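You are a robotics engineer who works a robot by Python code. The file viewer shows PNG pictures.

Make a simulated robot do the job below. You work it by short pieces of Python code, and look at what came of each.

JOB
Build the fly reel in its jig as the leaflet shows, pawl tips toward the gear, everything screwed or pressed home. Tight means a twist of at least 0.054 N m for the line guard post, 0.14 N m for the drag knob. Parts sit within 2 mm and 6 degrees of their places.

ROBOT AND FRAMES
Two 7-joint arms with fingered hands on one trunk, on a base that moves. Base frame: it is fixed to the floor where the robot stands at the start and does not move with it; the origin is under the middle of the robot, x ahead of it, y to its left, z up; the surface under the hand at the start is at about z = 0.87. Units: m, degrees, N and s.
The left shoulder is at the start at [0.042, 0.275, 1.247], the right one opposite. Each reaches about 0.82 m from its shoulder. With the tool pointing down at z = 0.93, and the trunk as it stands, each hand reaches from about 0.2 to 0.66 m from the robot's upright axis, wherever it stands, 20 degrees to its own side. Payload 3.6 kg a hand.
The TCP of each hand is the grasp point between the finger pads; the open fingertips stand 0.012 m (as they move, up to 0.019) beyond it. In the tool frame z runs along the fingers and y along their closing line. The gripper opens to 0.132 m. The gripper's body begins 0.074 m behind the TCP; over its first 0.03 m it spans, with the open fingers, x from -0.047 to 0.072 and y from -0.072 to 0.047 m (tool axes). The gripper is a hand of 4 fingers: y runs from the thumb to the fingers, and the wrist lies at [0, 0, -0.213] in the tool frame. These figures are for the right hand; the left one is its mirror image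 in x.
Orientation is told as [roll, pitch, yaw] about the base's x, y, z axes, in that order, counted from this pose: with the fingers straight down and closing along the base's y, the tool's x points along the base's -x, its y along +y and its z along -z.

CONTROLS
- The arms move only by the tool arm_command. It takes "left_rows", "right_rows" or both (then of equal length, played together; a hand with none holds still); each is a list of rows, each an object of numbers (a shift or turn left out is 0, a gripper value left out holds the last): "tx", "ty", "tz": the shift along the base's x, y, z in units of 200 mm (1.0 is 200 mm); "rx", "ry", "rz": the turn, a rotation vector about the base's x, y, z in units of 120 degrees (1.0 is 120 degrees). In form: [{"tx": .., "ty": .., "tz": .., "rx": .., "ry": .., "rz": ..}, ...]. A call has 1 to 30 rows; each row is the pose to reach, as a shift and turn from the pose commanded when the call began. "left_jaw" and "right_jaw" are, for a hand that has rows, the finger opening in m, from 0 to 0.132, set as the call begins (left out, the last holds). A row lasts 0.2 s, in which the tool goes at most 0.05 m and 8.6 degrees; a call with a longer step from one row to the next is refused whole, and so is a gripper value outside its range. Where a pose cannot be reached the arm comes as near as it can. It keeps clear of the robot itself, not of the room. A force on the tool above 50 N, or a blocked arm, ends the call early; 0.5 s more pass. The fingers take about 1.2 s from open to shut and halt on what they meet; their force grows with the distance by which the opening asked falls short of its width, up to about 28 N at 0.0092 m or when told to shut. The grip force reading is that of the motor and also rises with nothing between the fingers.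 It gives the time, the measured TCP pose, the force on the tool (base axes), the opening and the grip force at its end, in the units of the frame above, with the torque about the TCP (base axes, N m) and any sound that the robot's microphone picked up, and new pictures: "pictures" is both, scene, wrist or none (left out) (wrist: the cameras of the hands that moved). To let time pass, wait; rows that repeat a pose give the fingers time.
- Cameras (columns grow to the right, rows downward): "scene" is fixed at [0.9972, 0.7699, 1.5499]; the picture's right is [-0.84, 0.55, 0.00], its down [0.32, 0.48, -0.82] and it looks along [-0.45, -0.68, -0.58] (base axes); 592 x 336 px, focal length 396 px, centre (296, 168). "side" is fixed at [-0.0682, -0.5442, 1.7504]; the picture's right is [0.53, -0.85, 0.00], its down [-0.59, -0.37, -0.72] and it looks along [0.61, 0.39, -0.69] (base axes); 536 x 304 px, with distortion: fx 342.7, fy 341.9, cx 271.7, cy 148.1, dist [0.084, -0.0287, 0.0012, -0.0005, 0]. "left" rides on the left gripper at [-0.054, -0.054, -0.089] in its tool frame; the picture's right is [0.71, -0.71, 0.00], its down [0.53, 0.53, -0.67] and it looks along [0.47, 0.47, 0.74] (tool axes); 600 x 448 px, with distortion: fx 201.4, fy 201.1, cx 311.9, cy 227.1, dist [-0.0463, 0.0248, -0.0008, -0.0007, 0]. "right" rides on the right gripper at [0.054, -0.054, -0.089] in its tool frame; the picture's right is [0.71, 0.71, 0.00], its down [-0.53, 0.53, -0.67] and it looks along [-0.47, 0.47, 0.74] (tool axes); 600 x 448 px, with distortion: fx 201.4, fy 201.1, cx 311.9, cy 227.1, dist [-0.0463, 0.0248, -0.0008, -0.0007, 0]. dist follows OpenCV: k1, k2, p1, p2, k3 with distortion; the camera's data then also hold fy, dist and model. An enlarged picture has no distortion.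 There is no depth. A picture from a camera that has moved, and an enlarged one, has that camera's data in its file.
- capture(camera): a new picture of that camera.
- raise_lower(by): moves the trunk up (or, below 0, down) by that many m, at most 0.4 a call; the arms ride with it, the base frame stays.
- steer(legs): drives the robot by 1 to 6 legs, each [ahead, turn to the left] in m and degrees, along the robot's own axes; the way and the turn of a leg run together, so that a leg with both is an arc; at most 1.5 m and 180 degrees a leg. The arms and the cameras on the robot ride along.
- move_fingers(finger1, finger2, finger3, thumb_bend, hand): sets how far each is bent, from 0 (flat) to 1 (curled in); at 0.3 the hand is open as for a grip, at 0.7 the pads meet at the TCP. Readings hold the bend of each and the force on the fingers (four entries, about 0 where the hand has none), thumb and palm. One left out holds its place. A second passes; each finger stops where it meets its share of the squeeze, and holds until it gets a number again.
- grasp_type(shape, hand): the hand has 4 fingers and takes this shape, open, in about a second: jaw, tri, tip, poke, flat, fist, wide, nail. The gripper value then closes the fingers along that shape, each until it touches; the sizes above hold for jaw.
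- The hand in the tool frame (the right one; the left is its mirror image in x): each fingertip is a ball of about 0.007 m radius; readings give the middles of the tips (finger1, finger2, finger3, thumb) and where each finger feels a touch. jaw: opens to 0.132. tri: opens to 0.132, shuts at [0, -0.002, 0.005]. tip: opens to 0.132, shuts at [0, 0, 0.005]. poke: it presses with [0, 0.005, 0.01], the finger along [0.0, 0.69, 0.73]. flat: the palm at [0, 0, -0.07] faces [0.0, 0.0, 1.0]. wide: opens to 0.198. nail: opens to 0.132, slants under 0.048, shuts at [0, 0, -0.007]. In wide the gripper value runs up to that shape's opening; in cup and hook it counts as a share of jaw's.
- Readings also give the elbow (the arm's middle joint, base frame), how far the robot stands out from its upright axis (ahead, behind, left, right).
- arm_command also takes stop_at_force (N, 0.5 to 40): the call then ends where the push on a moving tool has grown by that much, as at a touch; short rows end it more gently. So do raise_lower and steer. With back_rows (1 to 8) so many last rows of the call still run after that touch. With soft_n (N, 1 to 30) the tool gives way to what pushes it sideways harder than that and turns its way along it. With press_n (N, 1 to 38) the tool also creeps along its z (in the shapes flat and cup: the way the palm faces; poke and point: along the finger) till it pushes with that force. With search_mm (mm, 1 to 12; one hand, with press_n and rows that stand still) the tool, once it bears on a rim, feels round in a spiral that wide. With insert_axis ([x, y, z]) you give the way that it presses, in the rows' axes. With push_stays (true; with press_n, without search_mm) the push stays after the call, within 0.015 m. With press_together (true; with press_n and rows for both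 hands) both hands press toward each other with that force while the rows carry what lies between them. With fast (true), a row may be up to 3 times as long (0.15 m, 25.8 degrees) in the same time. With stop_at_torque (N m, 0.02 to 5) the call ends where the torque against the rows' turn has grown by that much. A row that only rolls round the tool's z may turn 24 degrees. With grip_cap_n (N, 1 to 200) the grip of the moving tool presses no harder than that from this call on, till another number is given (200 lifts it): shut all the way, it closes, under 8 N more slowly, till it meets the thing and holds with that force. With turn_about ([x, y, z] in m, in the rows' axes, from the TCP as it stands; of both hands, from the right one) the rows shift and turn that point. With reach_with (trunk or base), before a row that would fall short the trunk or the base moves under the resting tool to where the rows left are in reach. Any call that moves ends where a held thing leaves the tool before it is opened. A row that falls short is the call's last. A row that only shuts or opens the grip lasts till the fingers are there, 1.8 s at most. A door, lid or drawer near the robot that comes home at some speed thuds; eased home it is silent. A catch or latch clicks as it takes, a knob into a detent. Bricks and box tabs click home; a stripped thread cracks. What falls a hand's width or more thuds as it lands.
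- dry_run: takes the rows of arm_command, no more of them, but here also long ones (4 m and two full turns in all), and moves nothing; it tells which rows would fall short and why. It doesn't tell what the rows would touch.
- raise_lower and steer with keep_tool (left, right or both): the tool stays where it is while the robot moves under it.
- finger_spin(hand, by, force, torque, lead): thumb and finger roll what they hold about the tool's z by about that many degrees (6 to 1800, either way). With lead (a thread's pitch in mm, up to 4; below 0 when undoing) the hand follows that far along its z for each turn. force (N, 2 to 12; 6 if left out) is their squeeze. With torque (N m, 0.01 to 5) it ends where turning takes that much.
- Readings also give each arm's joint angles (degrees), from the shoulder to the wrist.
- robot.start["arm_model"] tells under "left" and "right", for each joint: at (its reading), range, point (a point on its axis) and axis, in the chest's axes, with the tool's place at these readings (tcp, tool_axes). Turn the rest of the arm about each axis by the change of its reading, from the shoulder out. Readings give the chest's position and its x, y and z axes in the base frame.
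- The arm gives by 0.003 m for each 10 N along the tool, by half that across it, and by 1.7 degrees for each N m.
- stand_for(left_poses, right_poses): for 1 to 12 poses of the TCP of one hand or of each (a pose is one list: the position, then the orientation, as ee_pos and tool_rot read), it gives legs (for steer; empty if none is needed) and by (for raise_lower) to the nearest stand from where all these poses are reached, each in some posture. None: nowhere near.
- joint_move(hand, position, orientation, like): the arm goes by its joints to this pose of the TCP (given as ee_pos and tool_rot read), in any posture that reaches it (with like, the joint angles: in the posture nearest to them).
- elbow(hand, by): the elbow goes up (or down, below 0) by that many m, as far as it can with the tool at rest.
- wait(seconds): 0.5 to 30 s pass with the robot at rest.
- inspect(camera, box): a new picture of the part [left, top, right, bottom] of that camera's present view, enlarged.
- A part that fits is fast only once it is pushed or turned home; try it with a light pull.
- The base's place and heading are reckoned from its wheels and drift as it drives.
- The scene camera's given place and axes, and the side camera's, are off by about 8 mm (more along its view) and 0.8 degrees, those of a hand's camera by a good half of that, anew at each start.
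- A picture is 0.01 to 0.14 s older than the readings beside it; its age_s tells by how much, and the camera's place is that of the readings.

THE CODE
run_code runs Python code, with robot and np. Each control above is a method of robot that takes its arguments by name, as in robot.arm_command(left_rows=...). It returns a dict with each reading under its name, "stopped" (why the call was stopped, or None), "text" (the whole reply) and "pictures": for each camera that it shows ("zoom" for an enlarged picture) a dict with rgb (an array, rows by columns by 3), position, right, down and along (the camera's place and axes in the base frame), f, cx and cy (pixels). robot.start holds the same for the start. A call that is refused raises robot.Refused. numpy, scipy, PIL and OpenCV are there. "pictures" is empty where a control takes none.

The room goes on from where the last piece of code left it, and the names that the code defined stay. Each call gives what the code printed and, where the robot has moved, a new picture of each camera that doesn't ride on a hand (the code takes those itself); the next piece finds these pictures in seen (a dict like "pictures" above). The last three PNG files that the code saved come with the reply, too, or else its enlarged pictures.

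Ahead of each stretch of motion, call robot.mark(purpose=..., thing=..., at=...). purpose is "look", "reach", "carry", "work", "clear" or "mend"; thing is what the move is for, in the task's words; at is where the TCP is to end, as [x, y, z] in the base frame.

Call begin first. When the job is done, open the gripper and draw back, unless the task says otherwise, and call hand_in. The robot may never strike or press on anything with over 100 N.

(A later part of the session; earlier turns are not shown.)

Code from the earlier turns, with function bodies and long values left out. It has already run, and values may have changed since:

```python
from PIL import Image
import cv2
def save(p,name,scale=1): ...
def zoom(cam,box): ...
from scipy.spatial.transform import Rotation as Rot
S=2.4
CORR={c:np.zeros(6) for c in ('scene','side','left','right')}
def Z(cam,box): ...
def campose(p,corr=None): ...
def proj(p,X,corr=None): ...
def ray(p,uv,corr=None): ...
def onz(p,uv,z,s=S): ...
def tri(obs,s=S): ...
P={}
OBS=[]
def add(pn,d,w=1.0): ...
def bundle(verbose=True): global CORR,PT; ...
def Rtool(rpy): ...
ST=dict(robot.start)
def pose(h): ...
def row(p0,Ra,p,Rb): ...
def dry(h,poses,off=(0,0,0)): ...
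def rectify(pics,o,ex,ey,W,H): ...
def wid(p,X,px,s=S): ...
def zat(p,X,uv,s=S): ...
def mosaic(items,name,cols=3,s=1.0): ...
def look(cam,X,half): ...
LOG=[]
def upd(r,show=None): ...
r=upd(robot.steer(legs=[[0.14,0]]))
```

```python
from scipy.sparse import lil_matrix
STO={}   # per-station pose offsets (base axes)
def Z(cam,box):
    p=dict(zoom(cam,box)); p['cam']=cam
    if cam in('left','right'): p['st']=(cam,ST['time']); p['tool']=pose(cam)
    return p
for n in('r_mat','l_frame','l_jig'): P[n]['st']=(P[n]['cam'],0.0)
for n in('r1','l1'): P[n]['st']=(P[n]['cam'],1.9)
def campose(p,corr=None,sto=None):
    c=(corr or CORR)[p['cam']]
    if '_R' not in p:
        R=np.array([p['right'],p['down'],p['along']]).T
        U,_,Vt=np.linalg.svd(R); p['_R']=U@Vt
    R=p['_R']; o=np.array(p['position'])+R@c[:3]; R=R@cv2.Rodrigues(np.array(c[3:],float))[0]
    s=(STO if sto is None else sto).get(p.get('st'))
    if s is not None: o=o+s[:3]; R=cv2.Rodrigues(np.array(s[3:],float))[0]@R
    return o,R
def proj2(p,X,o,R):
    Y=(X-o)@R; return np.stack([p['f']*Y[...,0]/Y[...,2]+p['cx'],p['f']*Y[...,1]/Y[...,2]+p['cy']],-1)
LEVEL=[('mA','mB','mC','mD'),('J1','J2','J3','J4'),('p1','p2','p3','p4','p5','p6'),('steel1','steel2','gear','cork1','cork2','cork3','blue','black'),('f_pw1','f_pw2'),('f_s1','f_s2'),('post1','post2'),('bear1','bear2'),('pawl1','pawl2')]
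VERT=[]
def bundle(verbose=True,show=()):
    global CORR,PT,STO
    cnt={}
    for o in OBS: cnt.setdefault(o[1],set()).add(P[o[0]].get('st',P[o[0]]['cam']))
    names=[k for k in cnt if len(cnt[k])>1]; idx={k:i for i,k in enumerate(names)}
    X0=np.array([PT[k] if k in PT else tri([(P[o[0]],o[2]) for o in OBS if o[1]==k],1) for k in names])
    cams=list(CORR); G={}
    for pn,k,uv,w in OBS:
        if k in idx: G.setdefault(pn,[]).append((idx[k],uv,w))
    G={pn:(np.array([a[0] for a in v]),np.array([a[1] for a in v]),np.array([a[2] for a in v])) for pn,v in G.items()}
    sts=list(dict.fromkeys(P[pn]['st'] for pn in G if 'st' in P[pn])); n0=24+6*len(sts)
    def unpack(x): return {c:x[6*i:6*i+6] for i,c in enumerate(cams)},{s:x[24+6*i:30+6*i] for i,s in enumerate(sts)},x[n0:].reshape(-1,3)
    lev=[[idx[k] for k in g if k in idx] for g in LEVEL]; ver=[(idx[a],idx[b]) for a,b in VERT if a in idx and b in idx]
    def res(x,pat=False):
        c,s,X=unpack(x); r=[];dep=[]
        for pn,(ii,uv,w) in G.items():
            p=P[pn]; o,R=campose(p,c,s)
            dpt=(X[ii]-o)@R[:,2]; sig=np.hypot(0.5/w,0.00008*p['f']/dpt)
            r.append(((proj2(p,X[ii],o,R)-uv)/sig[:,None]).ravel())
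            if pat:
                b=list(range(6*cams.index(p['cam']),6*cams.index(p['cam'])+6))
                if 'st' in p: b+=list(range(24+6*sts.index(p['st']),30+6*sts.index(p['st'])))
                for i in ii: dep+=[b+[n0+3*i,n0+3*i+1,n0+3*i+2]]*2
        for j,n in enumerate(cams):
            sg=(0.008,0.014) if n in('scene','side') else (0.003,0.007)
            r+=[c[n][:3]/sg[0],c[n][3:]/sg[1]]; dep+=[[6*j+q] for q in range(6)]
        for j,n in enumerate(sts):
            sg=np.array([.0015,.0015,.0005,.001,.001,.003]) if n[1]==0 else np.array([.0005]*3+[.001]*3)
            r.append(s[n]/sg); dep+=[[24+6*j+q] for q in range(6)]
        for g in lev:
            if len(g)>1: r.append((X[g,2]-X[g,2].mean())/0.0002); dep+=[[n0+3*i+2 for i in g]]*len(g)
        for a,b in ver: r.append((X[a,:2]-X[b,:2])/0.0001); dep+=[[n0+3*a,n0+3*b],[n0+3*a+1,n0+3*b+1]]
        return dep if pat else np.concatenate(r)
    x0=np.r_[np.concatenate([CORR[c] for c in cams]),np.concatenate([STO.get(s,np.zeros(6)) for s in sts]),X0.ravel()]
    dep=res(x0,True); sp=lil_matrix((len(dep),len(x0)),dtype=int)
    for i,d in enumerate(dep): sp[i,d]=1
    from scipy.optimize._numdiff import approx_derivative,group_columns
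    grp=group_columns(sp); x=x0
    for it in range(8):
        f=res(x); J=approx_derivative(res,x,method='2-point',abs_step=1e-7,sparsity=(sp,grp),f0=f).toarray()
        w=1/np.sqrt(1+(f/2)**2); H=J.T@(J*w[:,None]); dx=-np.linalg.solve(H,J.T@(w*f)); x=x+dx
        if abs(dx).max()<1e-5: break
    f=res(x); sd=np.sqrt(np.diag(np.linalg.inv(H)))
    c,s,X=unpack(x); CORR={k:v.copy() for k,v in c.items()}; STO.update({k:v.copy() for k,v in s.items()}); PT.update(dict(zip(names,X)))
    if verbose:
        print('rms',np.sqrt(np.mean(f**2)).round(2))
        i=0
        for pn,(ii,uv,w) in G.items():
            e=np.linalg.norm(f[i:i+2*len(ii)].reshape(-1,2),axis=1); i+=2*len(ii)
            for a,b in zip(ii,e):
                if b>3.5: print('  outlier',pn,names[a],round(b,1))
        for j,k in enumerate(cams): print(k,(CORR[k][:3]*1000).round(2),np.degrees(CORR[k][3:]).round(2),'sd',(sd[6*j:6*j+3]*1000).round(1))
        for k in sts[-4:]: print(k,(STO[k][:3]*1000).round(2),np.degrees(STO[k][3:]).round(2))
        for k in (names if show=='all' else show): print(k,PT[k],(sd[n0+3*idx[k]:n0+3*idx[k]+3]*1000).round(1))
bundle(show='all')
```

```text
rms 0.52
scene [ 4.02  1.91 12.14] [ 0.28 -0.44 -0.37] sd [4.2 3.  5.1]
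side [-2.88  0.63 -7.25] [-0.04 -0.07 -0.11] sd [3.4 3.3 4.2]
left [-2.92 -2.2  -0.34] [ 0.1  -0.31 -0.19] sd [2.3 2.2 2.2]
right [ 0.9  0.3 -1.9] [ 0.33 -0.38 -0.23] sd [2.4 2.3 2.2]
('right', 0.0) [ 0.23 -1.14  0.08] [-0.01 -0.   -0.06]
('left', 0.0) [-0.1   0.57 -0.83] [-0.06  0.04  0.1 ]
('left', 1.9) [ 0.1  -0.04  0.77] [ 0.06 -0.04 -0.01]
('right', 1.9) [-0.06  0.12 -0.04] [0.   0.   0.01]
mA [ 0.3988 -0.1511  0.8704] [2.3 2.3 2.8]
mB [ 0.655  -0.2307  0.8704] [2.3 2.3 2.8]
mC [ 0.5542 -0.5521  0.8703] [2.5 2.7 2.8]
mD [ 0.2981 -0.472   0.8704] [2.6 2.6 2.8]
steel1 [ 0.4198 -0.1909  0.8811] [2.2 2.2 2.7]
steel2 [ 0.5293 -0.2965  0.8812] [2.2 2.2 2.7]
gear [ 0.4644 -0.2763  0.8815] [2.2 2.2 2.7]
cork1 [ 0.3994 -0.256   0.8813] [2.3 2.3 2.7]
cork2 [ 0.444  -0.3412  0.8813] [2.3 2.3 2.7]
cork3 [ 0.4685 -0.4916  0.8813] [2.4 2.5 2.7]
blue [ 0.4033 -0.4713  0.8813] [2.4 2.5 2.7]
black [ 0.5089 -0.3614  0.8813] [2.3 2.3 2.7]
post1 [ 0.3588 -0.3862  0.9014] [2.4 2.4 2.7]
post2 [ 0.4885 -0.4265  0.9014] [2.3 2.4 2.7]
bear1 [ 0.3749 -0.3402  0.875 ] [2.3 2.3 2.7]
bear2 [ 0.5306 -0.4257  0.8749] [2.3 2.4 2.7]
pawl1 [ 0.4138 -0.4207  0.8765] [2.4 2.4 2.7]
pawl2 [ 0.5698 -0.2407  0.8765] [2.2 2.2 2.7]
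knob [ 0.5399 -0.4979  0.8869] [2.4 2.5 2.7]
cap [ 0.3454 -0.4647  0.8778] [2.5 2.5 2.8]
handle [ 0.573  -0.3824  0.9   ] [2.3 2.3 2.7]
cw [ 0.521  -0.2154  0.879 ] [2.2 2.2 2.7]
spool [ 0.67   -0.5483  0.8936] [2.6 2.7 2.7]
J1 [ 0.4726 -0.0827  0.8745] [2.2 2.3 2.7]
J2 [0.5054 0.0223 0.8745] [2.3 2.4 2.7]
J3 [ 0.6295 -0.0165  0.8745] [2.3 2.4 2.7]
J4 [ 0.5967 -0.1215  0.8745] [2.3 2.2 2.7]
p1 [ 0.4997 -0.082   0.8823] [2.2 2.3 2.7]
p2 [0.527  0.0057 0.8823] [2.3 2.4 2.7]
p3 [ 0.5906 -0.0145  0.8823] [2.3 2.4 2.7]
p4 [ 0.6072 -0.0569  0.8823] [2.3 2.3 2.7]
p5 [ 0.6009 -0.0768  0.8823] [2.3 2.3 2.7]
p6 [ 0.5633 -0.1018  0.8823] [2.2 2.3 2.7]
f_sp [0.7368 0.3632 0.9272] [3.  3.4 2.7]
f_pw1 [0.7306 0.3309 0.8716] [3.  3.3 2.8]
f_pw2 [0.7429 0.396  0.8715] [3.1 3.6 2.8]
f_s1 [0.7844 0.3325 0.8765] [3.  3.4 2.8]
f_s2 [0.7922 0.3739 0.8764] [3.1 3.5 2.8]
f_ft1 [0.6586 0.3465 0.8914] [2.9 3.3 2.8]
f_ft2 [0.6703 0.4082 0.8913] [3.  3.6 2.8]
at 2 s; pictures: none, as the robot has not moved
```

```python
CMD={h:np.r_[pose(h)[0],ST[h+'_tool_rot'][2]] for h in('left','right')}
CMD['left'][:3]=[0.5577,0.0414,1.164]
def path(w,rad=0.04,vmax=0.046,wmax=8.3,ramp=2.5,nmin=2,skip0=False):
    w=[np.array(a,float) for a in w]; pts=[w[0]]
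    for i in range(1,len(w)-1):
        a,b,c=w[i-1],w[i],w[i+1]; la=np.linalg.norm((b-a)[:3])+1e-9; lc=np.linalg.norm((c-b)[:3])+1e-9
        A=b+(a-b)*min(rad/la,0.5); C=b+(c-b)*min(rad/lc,0.5)
        pts+=[(1-t)**2*A+2*t*(1-t)*b+t*t*C for t in np.linspace(0,1,12)]
    pts.append(w[-1]); pts=np.array(pts); d=np.diff(pts,axis=0)
    m=np.r_[0,np.cumsum(np.maximum(np.linalg.norm(d[:,:3],axis=1)/vmax,abs(d[:,3])/wmax)+1e-9)]
    n=nmin
    while True:
        k=np.arange(n)+0.5; v=np.minimum(1,np.minimum(k/ramp,(n-k)/(ramp*1.3)))
        if v.sum()>=m[-1]: break
        n+=1
    s=np.cumsum(v)/v.sum()*m[-1]
    return np.array([np.interp(s,m,pts[:,j]) for j in range(4)]).T
def rows_of(c,Q): return [dict(tx=float((q[0]-c[0])/.2),ty=float((q[1]-c[1])/.2),tz=float((q[2]-c[2])/.2),rz=float((q[3]-c[3])/120)) for q in Q]
def resync(h):
    y=ST[h+'_tool_rot'][2]; y+=360*round((CMD[h][3]-y)/360); CMD[h]=np.r_[pose(h)[0],y]
def play(h,Q,jaw=None,**kw):
    for i in range(0,len(Q),30):
        q=Q[i:i+30]; a={h+'_rows':rows_of(CMD[h],q)}
        if jaw is not None and i==0: a[h+'_jaw']=float(jaw)
        r=upd(robot.arm_command(**a,**kw),h); CMD[h]=np.array(q[-1],float)
        if r['stopped'] or 'press_n' in kw or 'soft_n' in kw:
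            resync(h)
            if r['stopped']: break
    print('   meas-cmd mm',((pose(h)[0]-CMD[h][:3])*1000).round(1),'q',ST[h+'_joint angles'])
    return r
def go(h,wps,jaw=None,rad=0.04,vmax=0.046,nmin=2,test=False,**kw):
    Q=path([CMD[h]]+list(wps),rad,vmax,nmin=nmin)
    if test: print(len(Q),robot.dry_run(**{h+'_rows':rows_of(CMD[h],Q[::(len(Q)+29)//30])})['text'][:300]); return
    return play(h,Q,jaw,**kw)
def tb(u,v): 
    a=np.radians(-17.35); return np.array([np.cos(a)*u-np.sin(a)*v,np.sin(a)*u+np.cos(a)*v])
sp=PT['f_sp']
print(np.degrees(np.arctan2(*(PT['J3']+PT['J4']-PT['J1']-PT['J2'])[[1,0]])),np.degrees(np.arctan2(*(PT['f_ft1']+PT['f_ft2']-PT['f_s1']-PT['f_s2'])[[1,0]])))
W=[[sp[0]-0.01,sp[1]-0.015,1.03,-11],[sp[0],sp[1],0.958,-11]]
go('left',W+[[sp[0],sp[1],0.905,-11],[sp[0],sp[1],0.95,-11],[0.545,-0.048,0.95,163],[0.545,-0.048,0.915,163]],test=True)
robot.mark(purpose='reach',thing='reel frame',at=[float(sp[0]),float(sp[1]),0.905])
go('left',W,jaw=0.04)
P['l2']=look('left',sp-[0,0,0.04],0.085); save(P['l2'],'a.png',S)
```

```text
-17.365503686555268 168.969645907042
36 every row is in reach
left fingertips at the last pose, as now bent (base frame): [[0.476, -0.027, 0.918], [0.524, -0.118, 0.918], [0.615, -0.07, 0.918], [0.567, 0.022, 0.918]]
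t 5.3 stop: None | pos [0.7379, 0.3637, 0.9572] rot [0.0, -0.2, -11.1] F [0.4, 0.2, -1.3] T [-0.01, 0.01, -0.01] gap 0.0406 grip 0.1 ff [0.0, 0.0, 0.0, 0.0, 0.0, 0.0]
   > left joints allow a turn about the tool's z of: [90.0, -250.0]
   meas-cmd mm [ 1.1  0.5 -0.8] q [74.4, 48.6, -73.6, 53.2, -89.4, 81.8, -82.0]
at 5 s; pictures: scene, side, a.png
```

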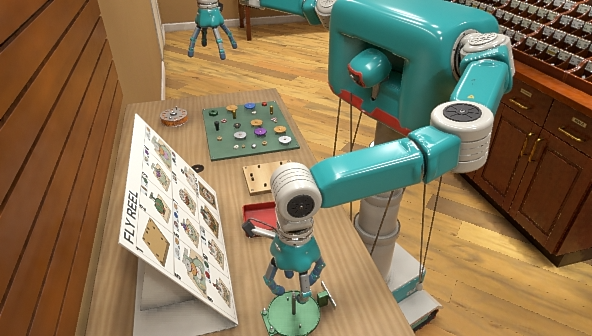

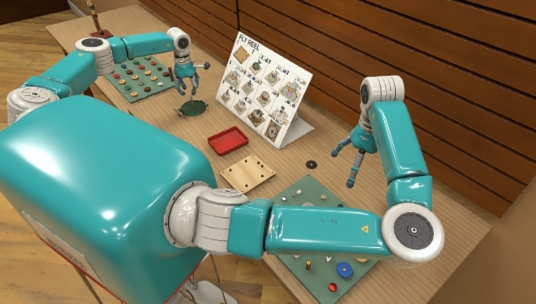

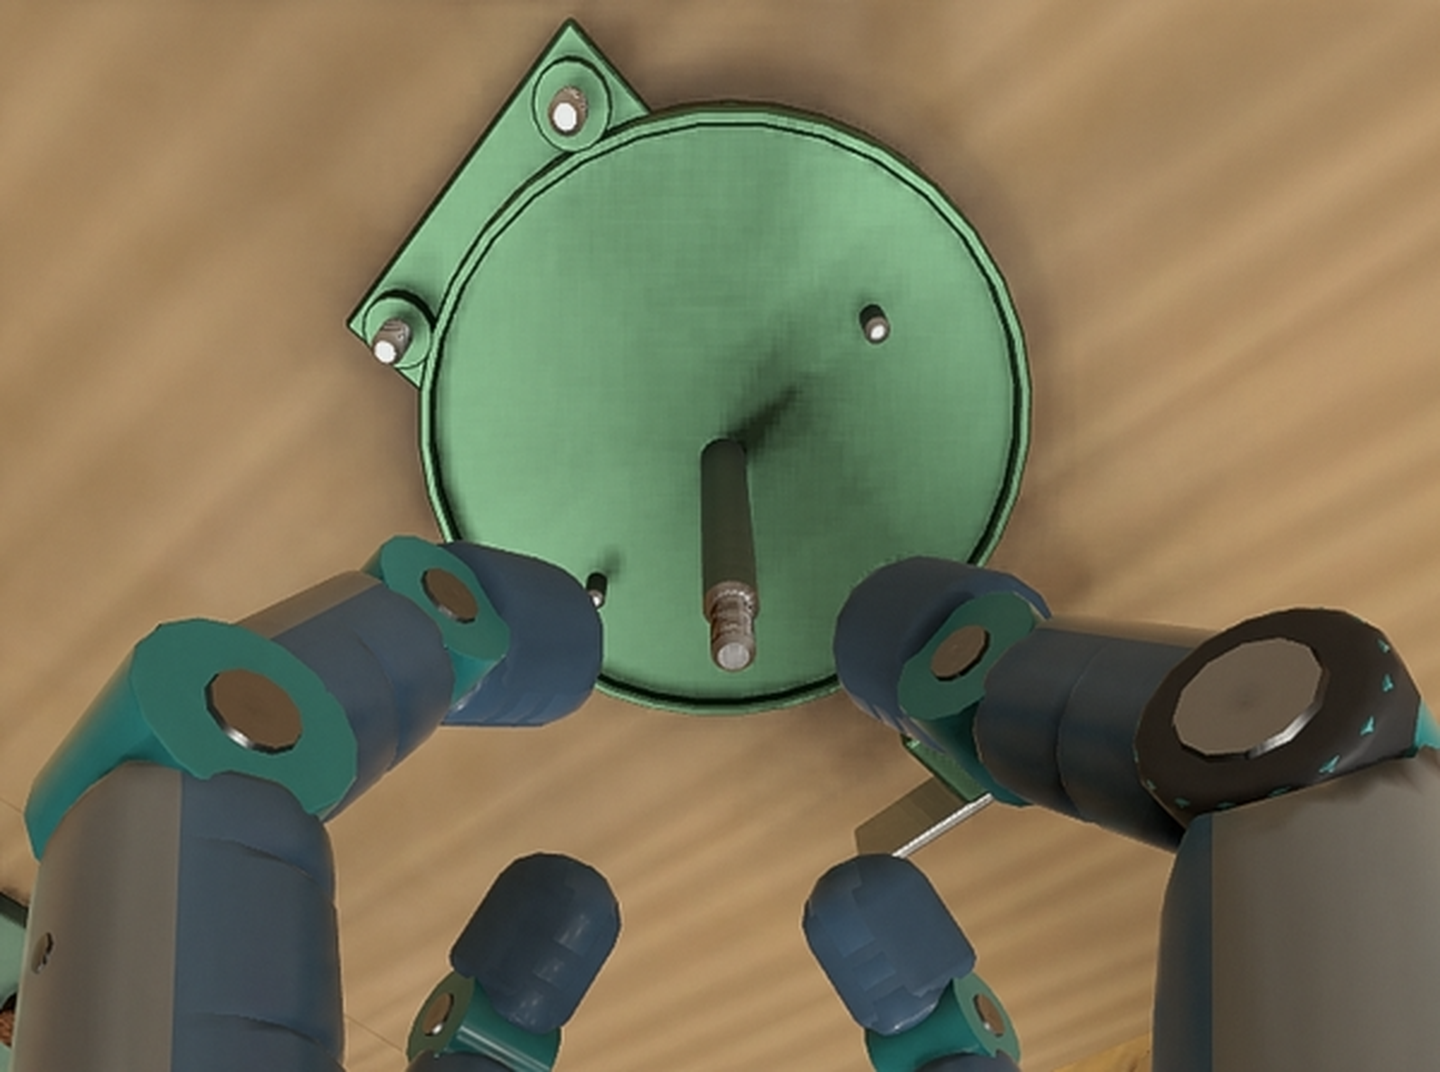

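```python
add('l2',dict(f_sp=(733,655),f_pw1=(877,330),f_pw2=(595,599),f_s1=(565,116),f_s2=(385,351)))
bundle(show=['f_sp','f_pw1','f_pw2','f_s1','f_s2'])
print(ST['left_fingertips'])
def tips(h):
    p0,Ra=pose(h); return p0+np.array(ST[h+'_fingertips'])@Ra.T
def circ(c,r,n=48): 
    a=np.linspace(0,2*np.pi,n,endpoint=False); return np.array(c)+r*np.c_[np.cos(a),np.sin(a),0*a]
def draw(p,name=None,pts=(),circles=(),balls=(),s=S,lines=()):
    im=cv2.resize(p['rgb'],None,fx=s,fy=s,interpolation=cv2.INTER_CUBIC); o,R=campose(p)
    I=lambda uv:tuple(int(round((v*s-0.5)*16)) for v in uv)
    for X in pts: cv2.circle(im,I(proj(p,X)),32,(255,0,0),-1,cv2.LINE_AA,4)
    for c,r in circles:
        for uv in proj(p,circ(c,r)): cv2.circle(im,I(uv),16,(255,0,255),-1,cv2.LINE_AA,4)
    for c in balls: cv2.circle(im,I(proj(p,c)),int(16*s*p['f']*0.007/((c-o)@R[:,2])),(255,255,0),1,cv2.LINE_AA,4)
    for a,b in lines: cv2.line(im,I(proj(p,a)),I(proj(p,b)),(0,255,255),1,cv2.LINE_AA,4)
    if name: Image.fromarray(im).save(name)
    return im
T=tips('left')
draw(P['l2'],'a.png',pts=[PT['f_sp']],balls=T)
draw(look('scene',T.mean(0),0.045),'b.png',pts=[PT['f_sp']],balls=T)
draw(look('side',T.mean(0),0.045),'c.png',pts=[PT['f_sp']],balls=T);
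```

```text
rms 0.54
scene [-1.54 -0.5  18.61] [ 0.29 -0.24 -0.22] sd [2.9 2.4 2.9]
side [-5.96  0.76 -3.45] [-0.05  0.16  0.02] sd [3.1 3.2 3.1]
left [-0.95 -2.38 -0.58] [ 0.26 -0.47  0.03] sd [2.1 2.2 2.1]
right [ 2.14 -0.   -2.54] [ 0.37 -0.54 -0.06] sd [2.3 2.2 2.1]
('left', 0.0) [ 0.73  0.62 -1.01] [-0.05  0.03  0.11]
('left', 1.9) [ 0.2  -0.35  0.8 ] [ 0.04 -0.06 -0.  ]
('right', 1.9) [-0.15  0.08 -0.05] [-0.    0.01  0.  ]
('left', 5.3) [-0.17  0.29  0.06] [ 0.02  0.02 -0.02]
f_sp [0.7372 0.3575 0.9286] [2.3 2.3 2.3]
f_pw1 [0.731  0.3254 0.8732] [2.2 2.3 2.3]
f_pw2 [0.7435 0.39   0.8731] [2.3 2.3 2.3]
f_s1 [0.7846 0.3269 0.8783] [2.2 2.3 2.3]
f_s2 [0.7926 0.3682 0.8783] [2.2 2.3 2.3]
[[-0.0269, -0.0002, 0.0052], [0.0002, 0.0252, 0.0051], [0.0255, -0.0002, 0.005], [-0.0003, -0.0272, 0.0049]]
at 5 s; pictures: a.png, b.png, c.png
```

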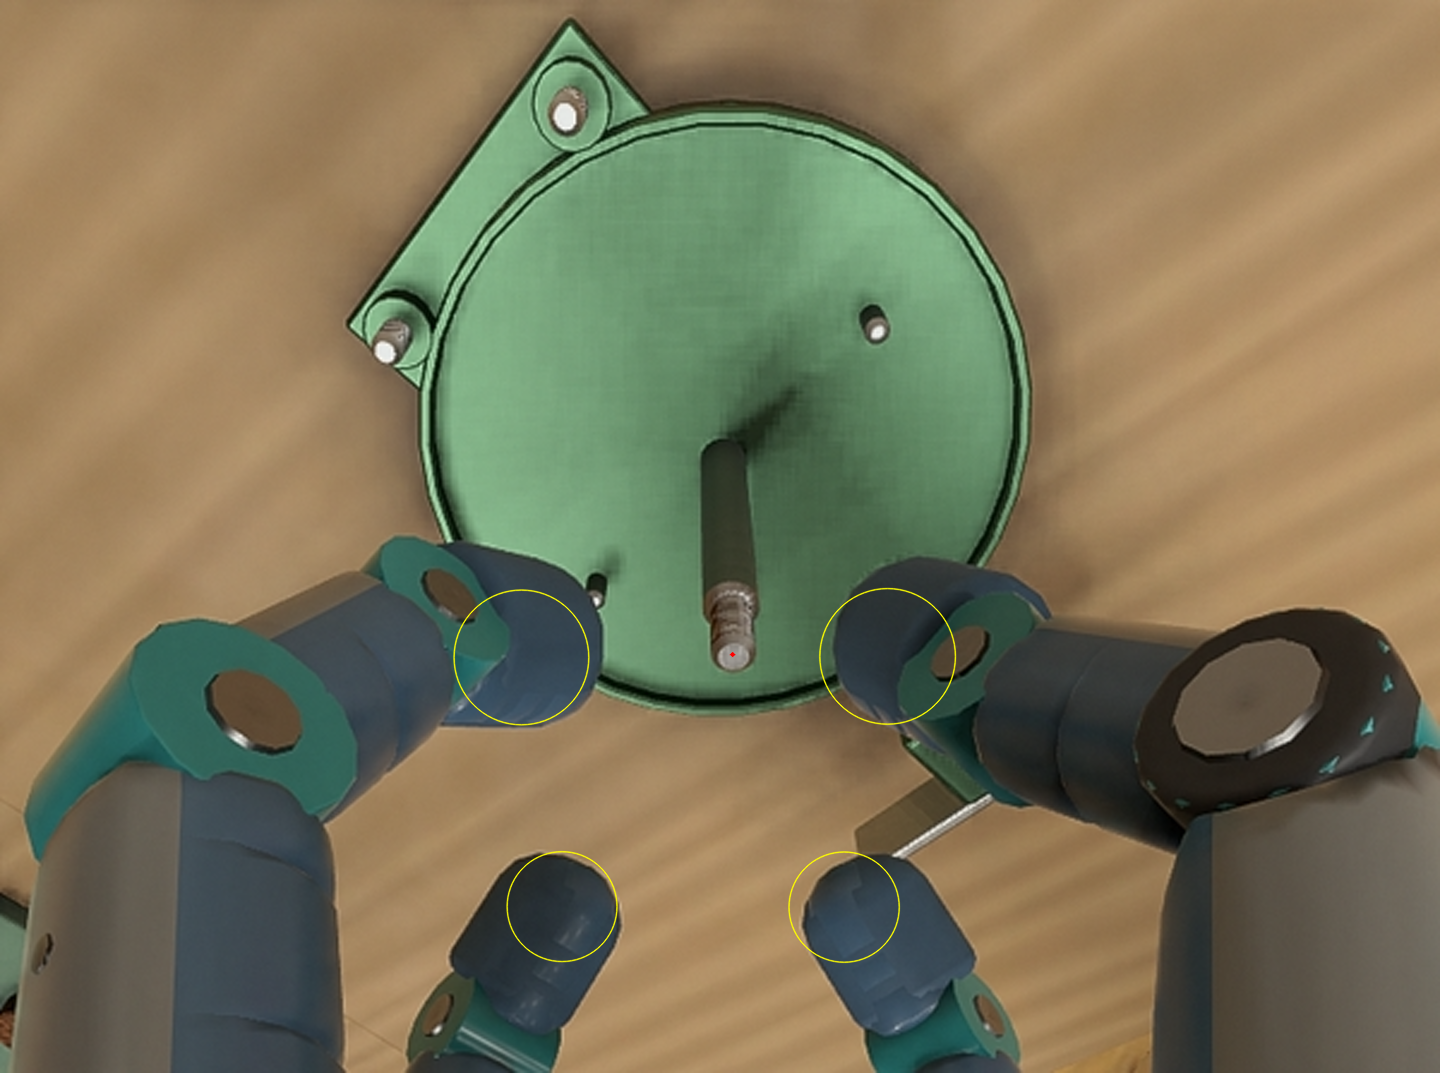

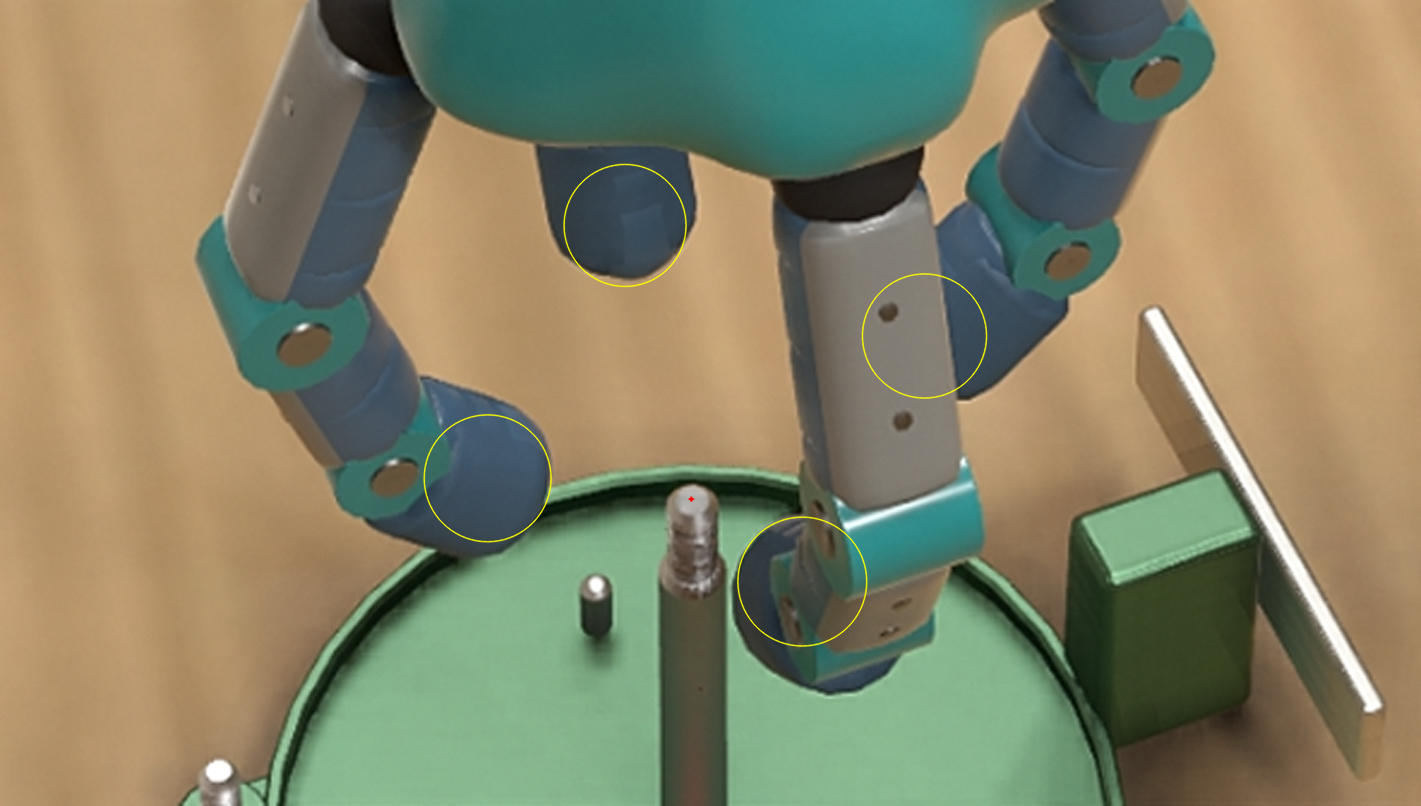

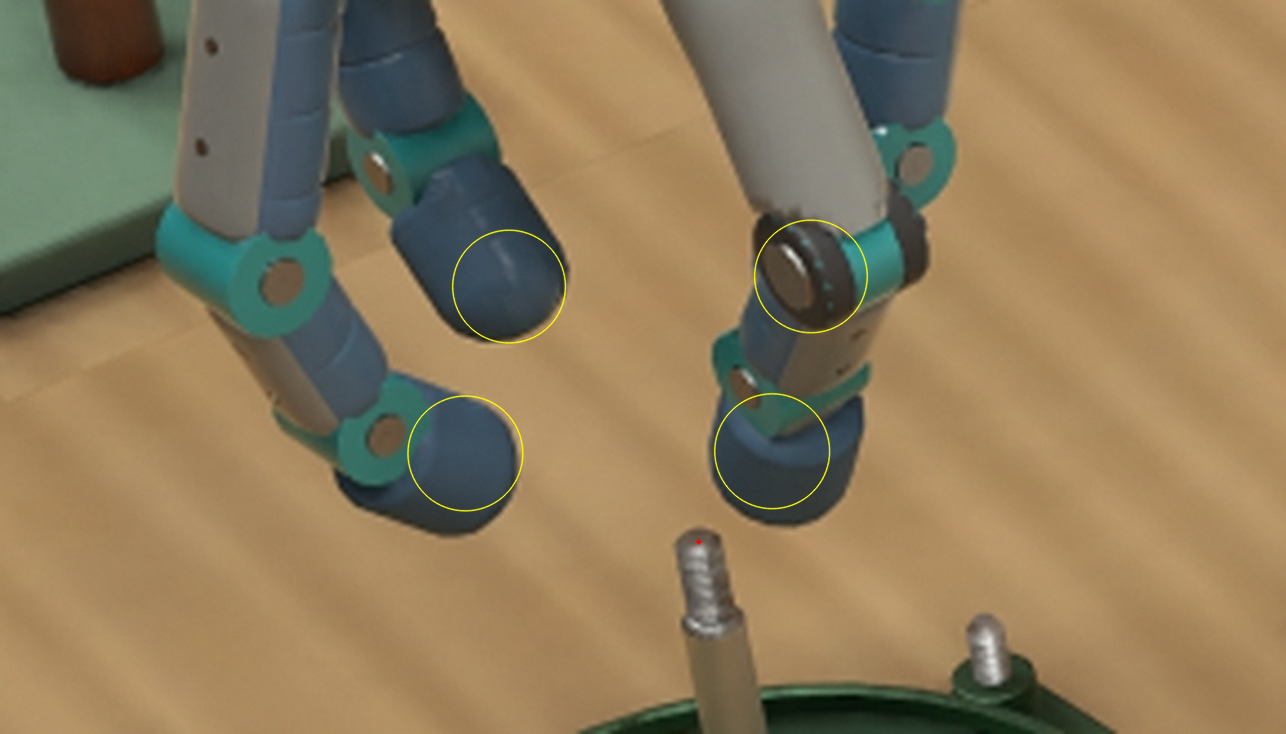

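```python
def grip(h,jaw,n=1,**kw):
    r=upd(robot.arm_command(**{h+'_rows':[{'tx':0.0}]*n,h+'_jaw':float(jaw)},**kw),h)
    if r['stopped'] or 'press_n' in kw: resync(h)
    print('   tips mm',(np.array(ST[h+'_fingertips'])*1000).round(1).tolist())
    return r
c=CMD['left'].copy(); c[1]-=0.0048
robot.mark(purpose='reach',thing='reel frame',at=[float(c[0]),float(c[1]),0.911])
go('left',[[c[0],c[1],0.94,c[3]],[c[0],c[1],0.911,c[3]]],vmax=0.02)
grip('left',0.0)
P['l3']=look('left',PT['f_sp']-[0,0,0.05],0.075); draw(P['l3'],'a.png',pts=[PT[k] for k in('f_sp','f_pw1','f_pw2','f_s1','f_s2')],balls=tips('left'))
draw(look('scene',PT['f_sp']-[0,0,0.035],0.06),'b.png',pts=[PT[k] for k in('f_sp','f_pw1','f_pw2','f_s1','f_s2')],balls=tips('left'));
```

```text
t 7.0 stop: None | pos [0.7378, 0.3576, 0.9122] rot [-0.2, 0.1, -11.0] F [0.4, 0.0, -0.2] T [0.0, 0.03, 0.02] gap 0.0406 grip 0.1 ff [0.0, 0.0, 0.0, 0.1, 0.0, 0.0]
   > left joints allow a turn about the tool's z of: [90.0, -250.0]
   meas-cmd mm [ 1.  -0.8  1.2] q [71.2, 45.0, -74.5, 49.7, -90.5, 77.8, -82.9]
t 8.9 stop: None | pos [0.7372, 0.3585, 0.9113] rot [-0.2, 0.1, -11.0] F [0.2, -0.8, 0.5] T [0.01, -0.03, 0.0] gap 0.0028 grip 27.9 ff [14.6, 15.5, 13.1, 0.0, 14.7, 0.1]
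   > left_mean force: [0.17, -0.13, 0.16]
   > left_touch: [[-0.0045, 0.0001, 0.0051], [-0.001, 0.0056, 0.0043], [0.0009, 0.0009, 0.0035], [-0.0015, -0.0016, 0.0046]]
   > right_mean force: [-0.07, 0.1, 0.09]
   > left joints allow a turn about the tool's z of: [90.0, -250.0]
   tips mm [[-9.0, -0.4, 4.4], [-1.0, 8.5, 4.5], [5.2, -0.2, 3.7], [-0.3, -6.2, 5.4]]
at 9 s; pictures: scene, side, a.png, b.png
```

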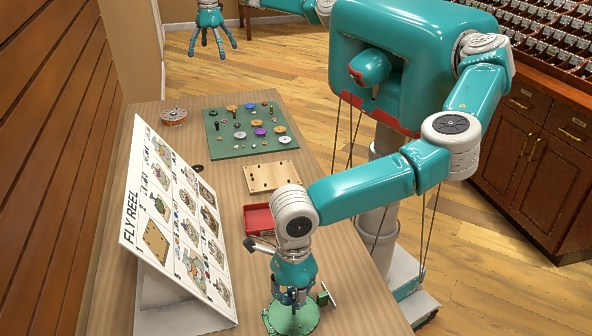

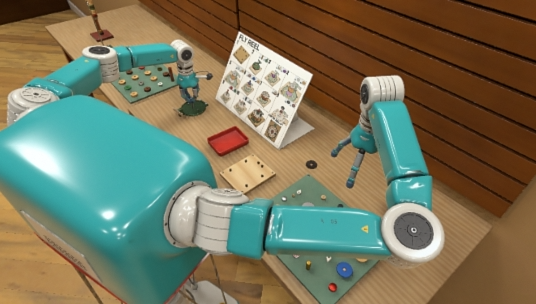

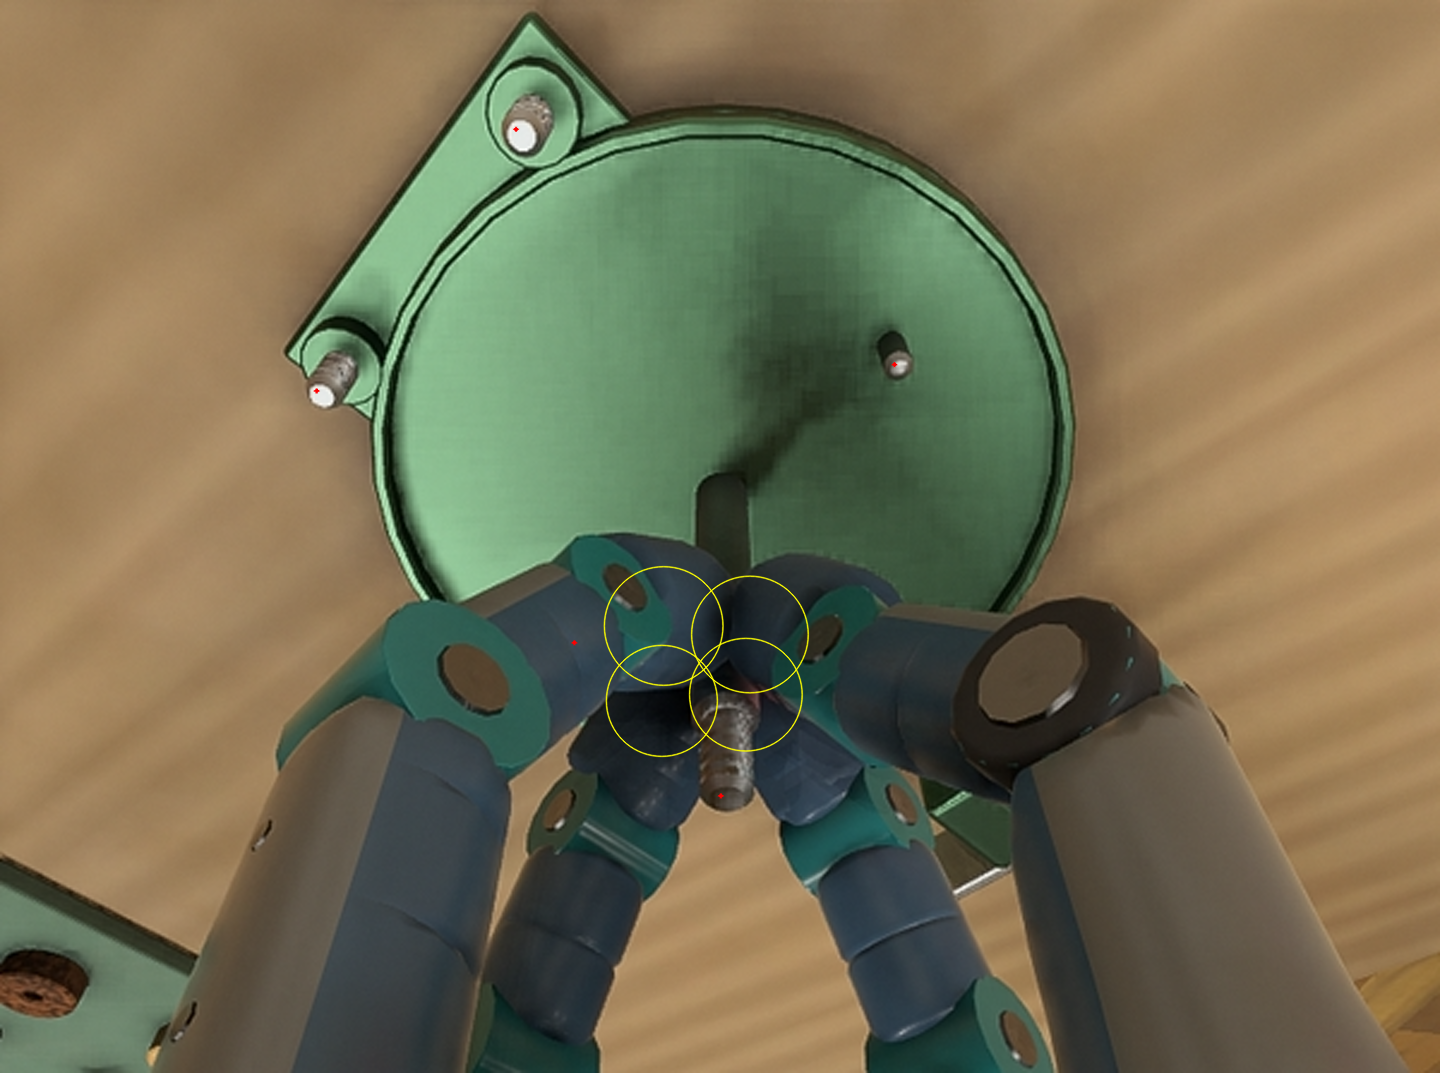

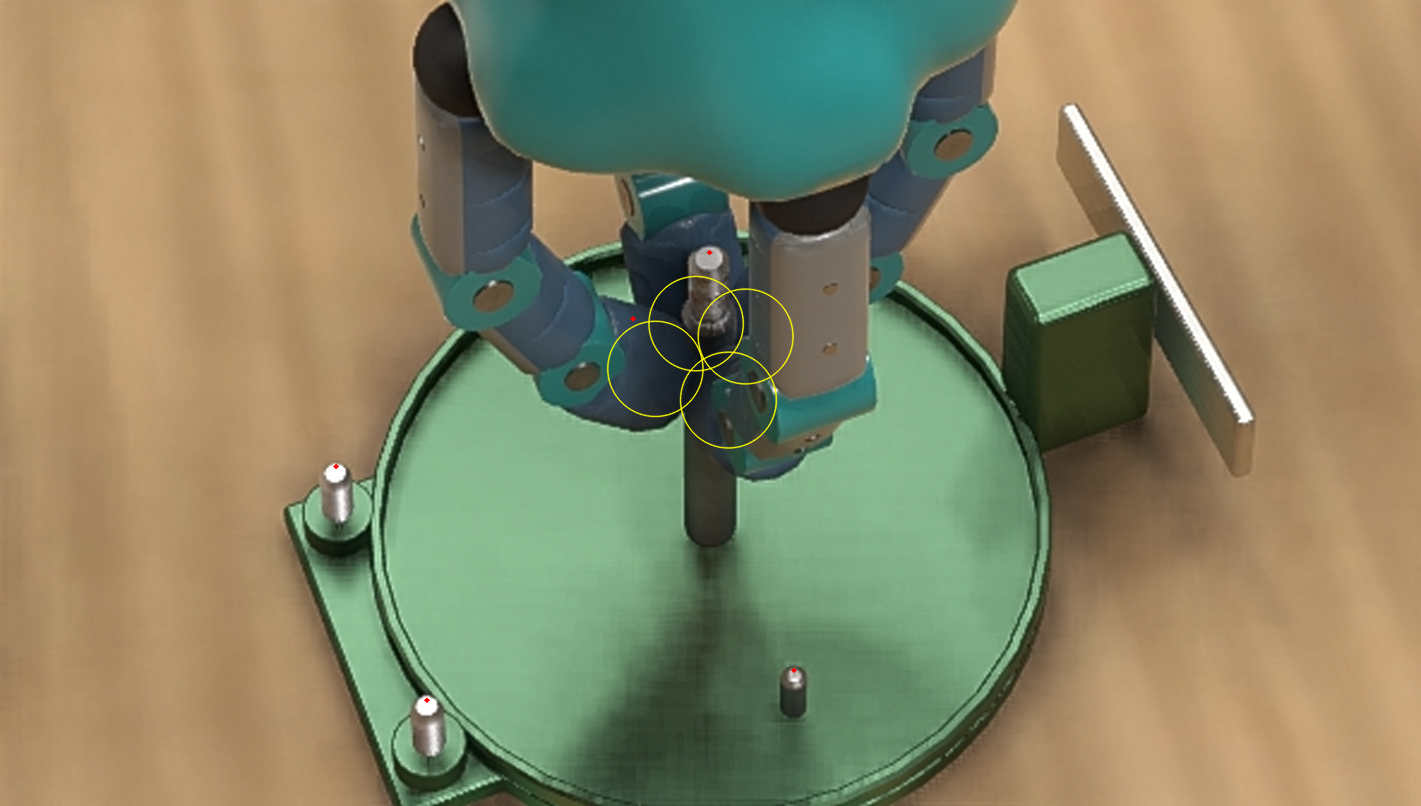

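```python
def jigframe():
    c=np.mean([PT[k] for k in('p1','p2','p3','p6')],0)
    d=PT['J3']+PT['J4']-PT['J1']-PT['J2']+(PT['p3']+PT['p6']-PT['p1']-PT['p2'])*0.5
    return c,np.degrees(np.arctan2(d[1],d[0]))
def fyaw(s1,s2): d=s2-s1; return np.degrees(np.arctan2(d[1],d[0]))+90
JC,JA=jigframe(); print(JC,JA,[np.linalg.norm(PT[k]-JC).round(4) for k in('p1','p2','p3','p6','p4','p5')],np.linalg.norm(PT['p4']-PT['p5']))
d=PT['f_pw2']-PT['f_pw1']; FA=np.degrees(np.arctan2(d[1],d[0]))+90; print(FA,fyaw(PT['f_s1'],PT['f_s2']))
# frame model in its own axes (x toward foot), relative to spindle top
def rz(a): return Rot.from_euler('z',a,degrees=True).as_matrix()
FM={k:(PT[k]-PT['f_sp'])@rz(FA) for k in('f_sp','f_pw1','f_pw2','f_s1','f_s2','f_ft1','f_ft2')}
for k in FM: print(k,(FM[k]*1000).round(2))
c=CMD['left'].copy(); yaw=c[3]+(JA+360-FA)
robot.mark(purpose='carry',thing='reel frame',at=[float(JC[0]),float(JC[1]),0.923])
go('left',[[c[0],c[1],0.962,c[3]],[JC[0],JC[1],0.962,yaw],[JC[0],JC[1],0.938,yaw]],rad=0.025)
P['l4']=look('left',[JC[0],JC[1],0.885],0.10); save(P['l4'],'a.png',S)
P['sc4']=look('scene',[JC[0],JC[1],0.90],0.06); save(P['sc4'],'b.png',S)
P['si4']=look('side',[JC[0],JC[1],0.90],0.07); save(P['si4'],'c.png',S)
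```

```text
[ 0.545  -0.0506  0.8842] -17.61651883803556 [np.float64(0.0563), np.float64(0.0565), np.float64(0.0562), np.float64(0.0563), np.float64(0.0623), np.float64(0.0624)] 0.020755479144904356
169.0515476462524 169.00391776378635
f_sp [0. 0. 0.]
f_pw1 [ -0.02  32.73 -55.46]
f_pw2 [ -0.02 -33.12 -55.59]
f_s1 [-52.33  21.05 -50.35]
f_s2 [-52.36 -20.99 -50.38]
f_ft1 [ 73.22  30.69 -35.66]
f_ft2 [ 73.2  -31.66 -35.81]
t 14.4 stop: None | pos [0.5461, -0.0503, 0.939] rot [0.0, -0.1, 162.3] F [-0.4, 0.9, -1.4] T [0.0, -0.03, 0.0] gap 0.0032 grip 28.4 ff [26.9, 28.9, 19.9, 0.0, 28.2, 0.0]
   > left_touch: [[-0.0046, 0.0004, 0.0054], [-0.0014, 0.0055, 0.0054], [0.0013, 0.0004, 0.0037], [-0.0005, -0.003, 0.0039]]
   > left joints allow a turn about the tool's z of: [330.0, -30.0]
   meas-cmd mm [1.1 0.3 1. ] q [82.9, 12.0, -77.7, 81.2, -98.1, 84.5, 157.2]
at 14 s; pictures: scene, side, a.png, b.png, c.png
```

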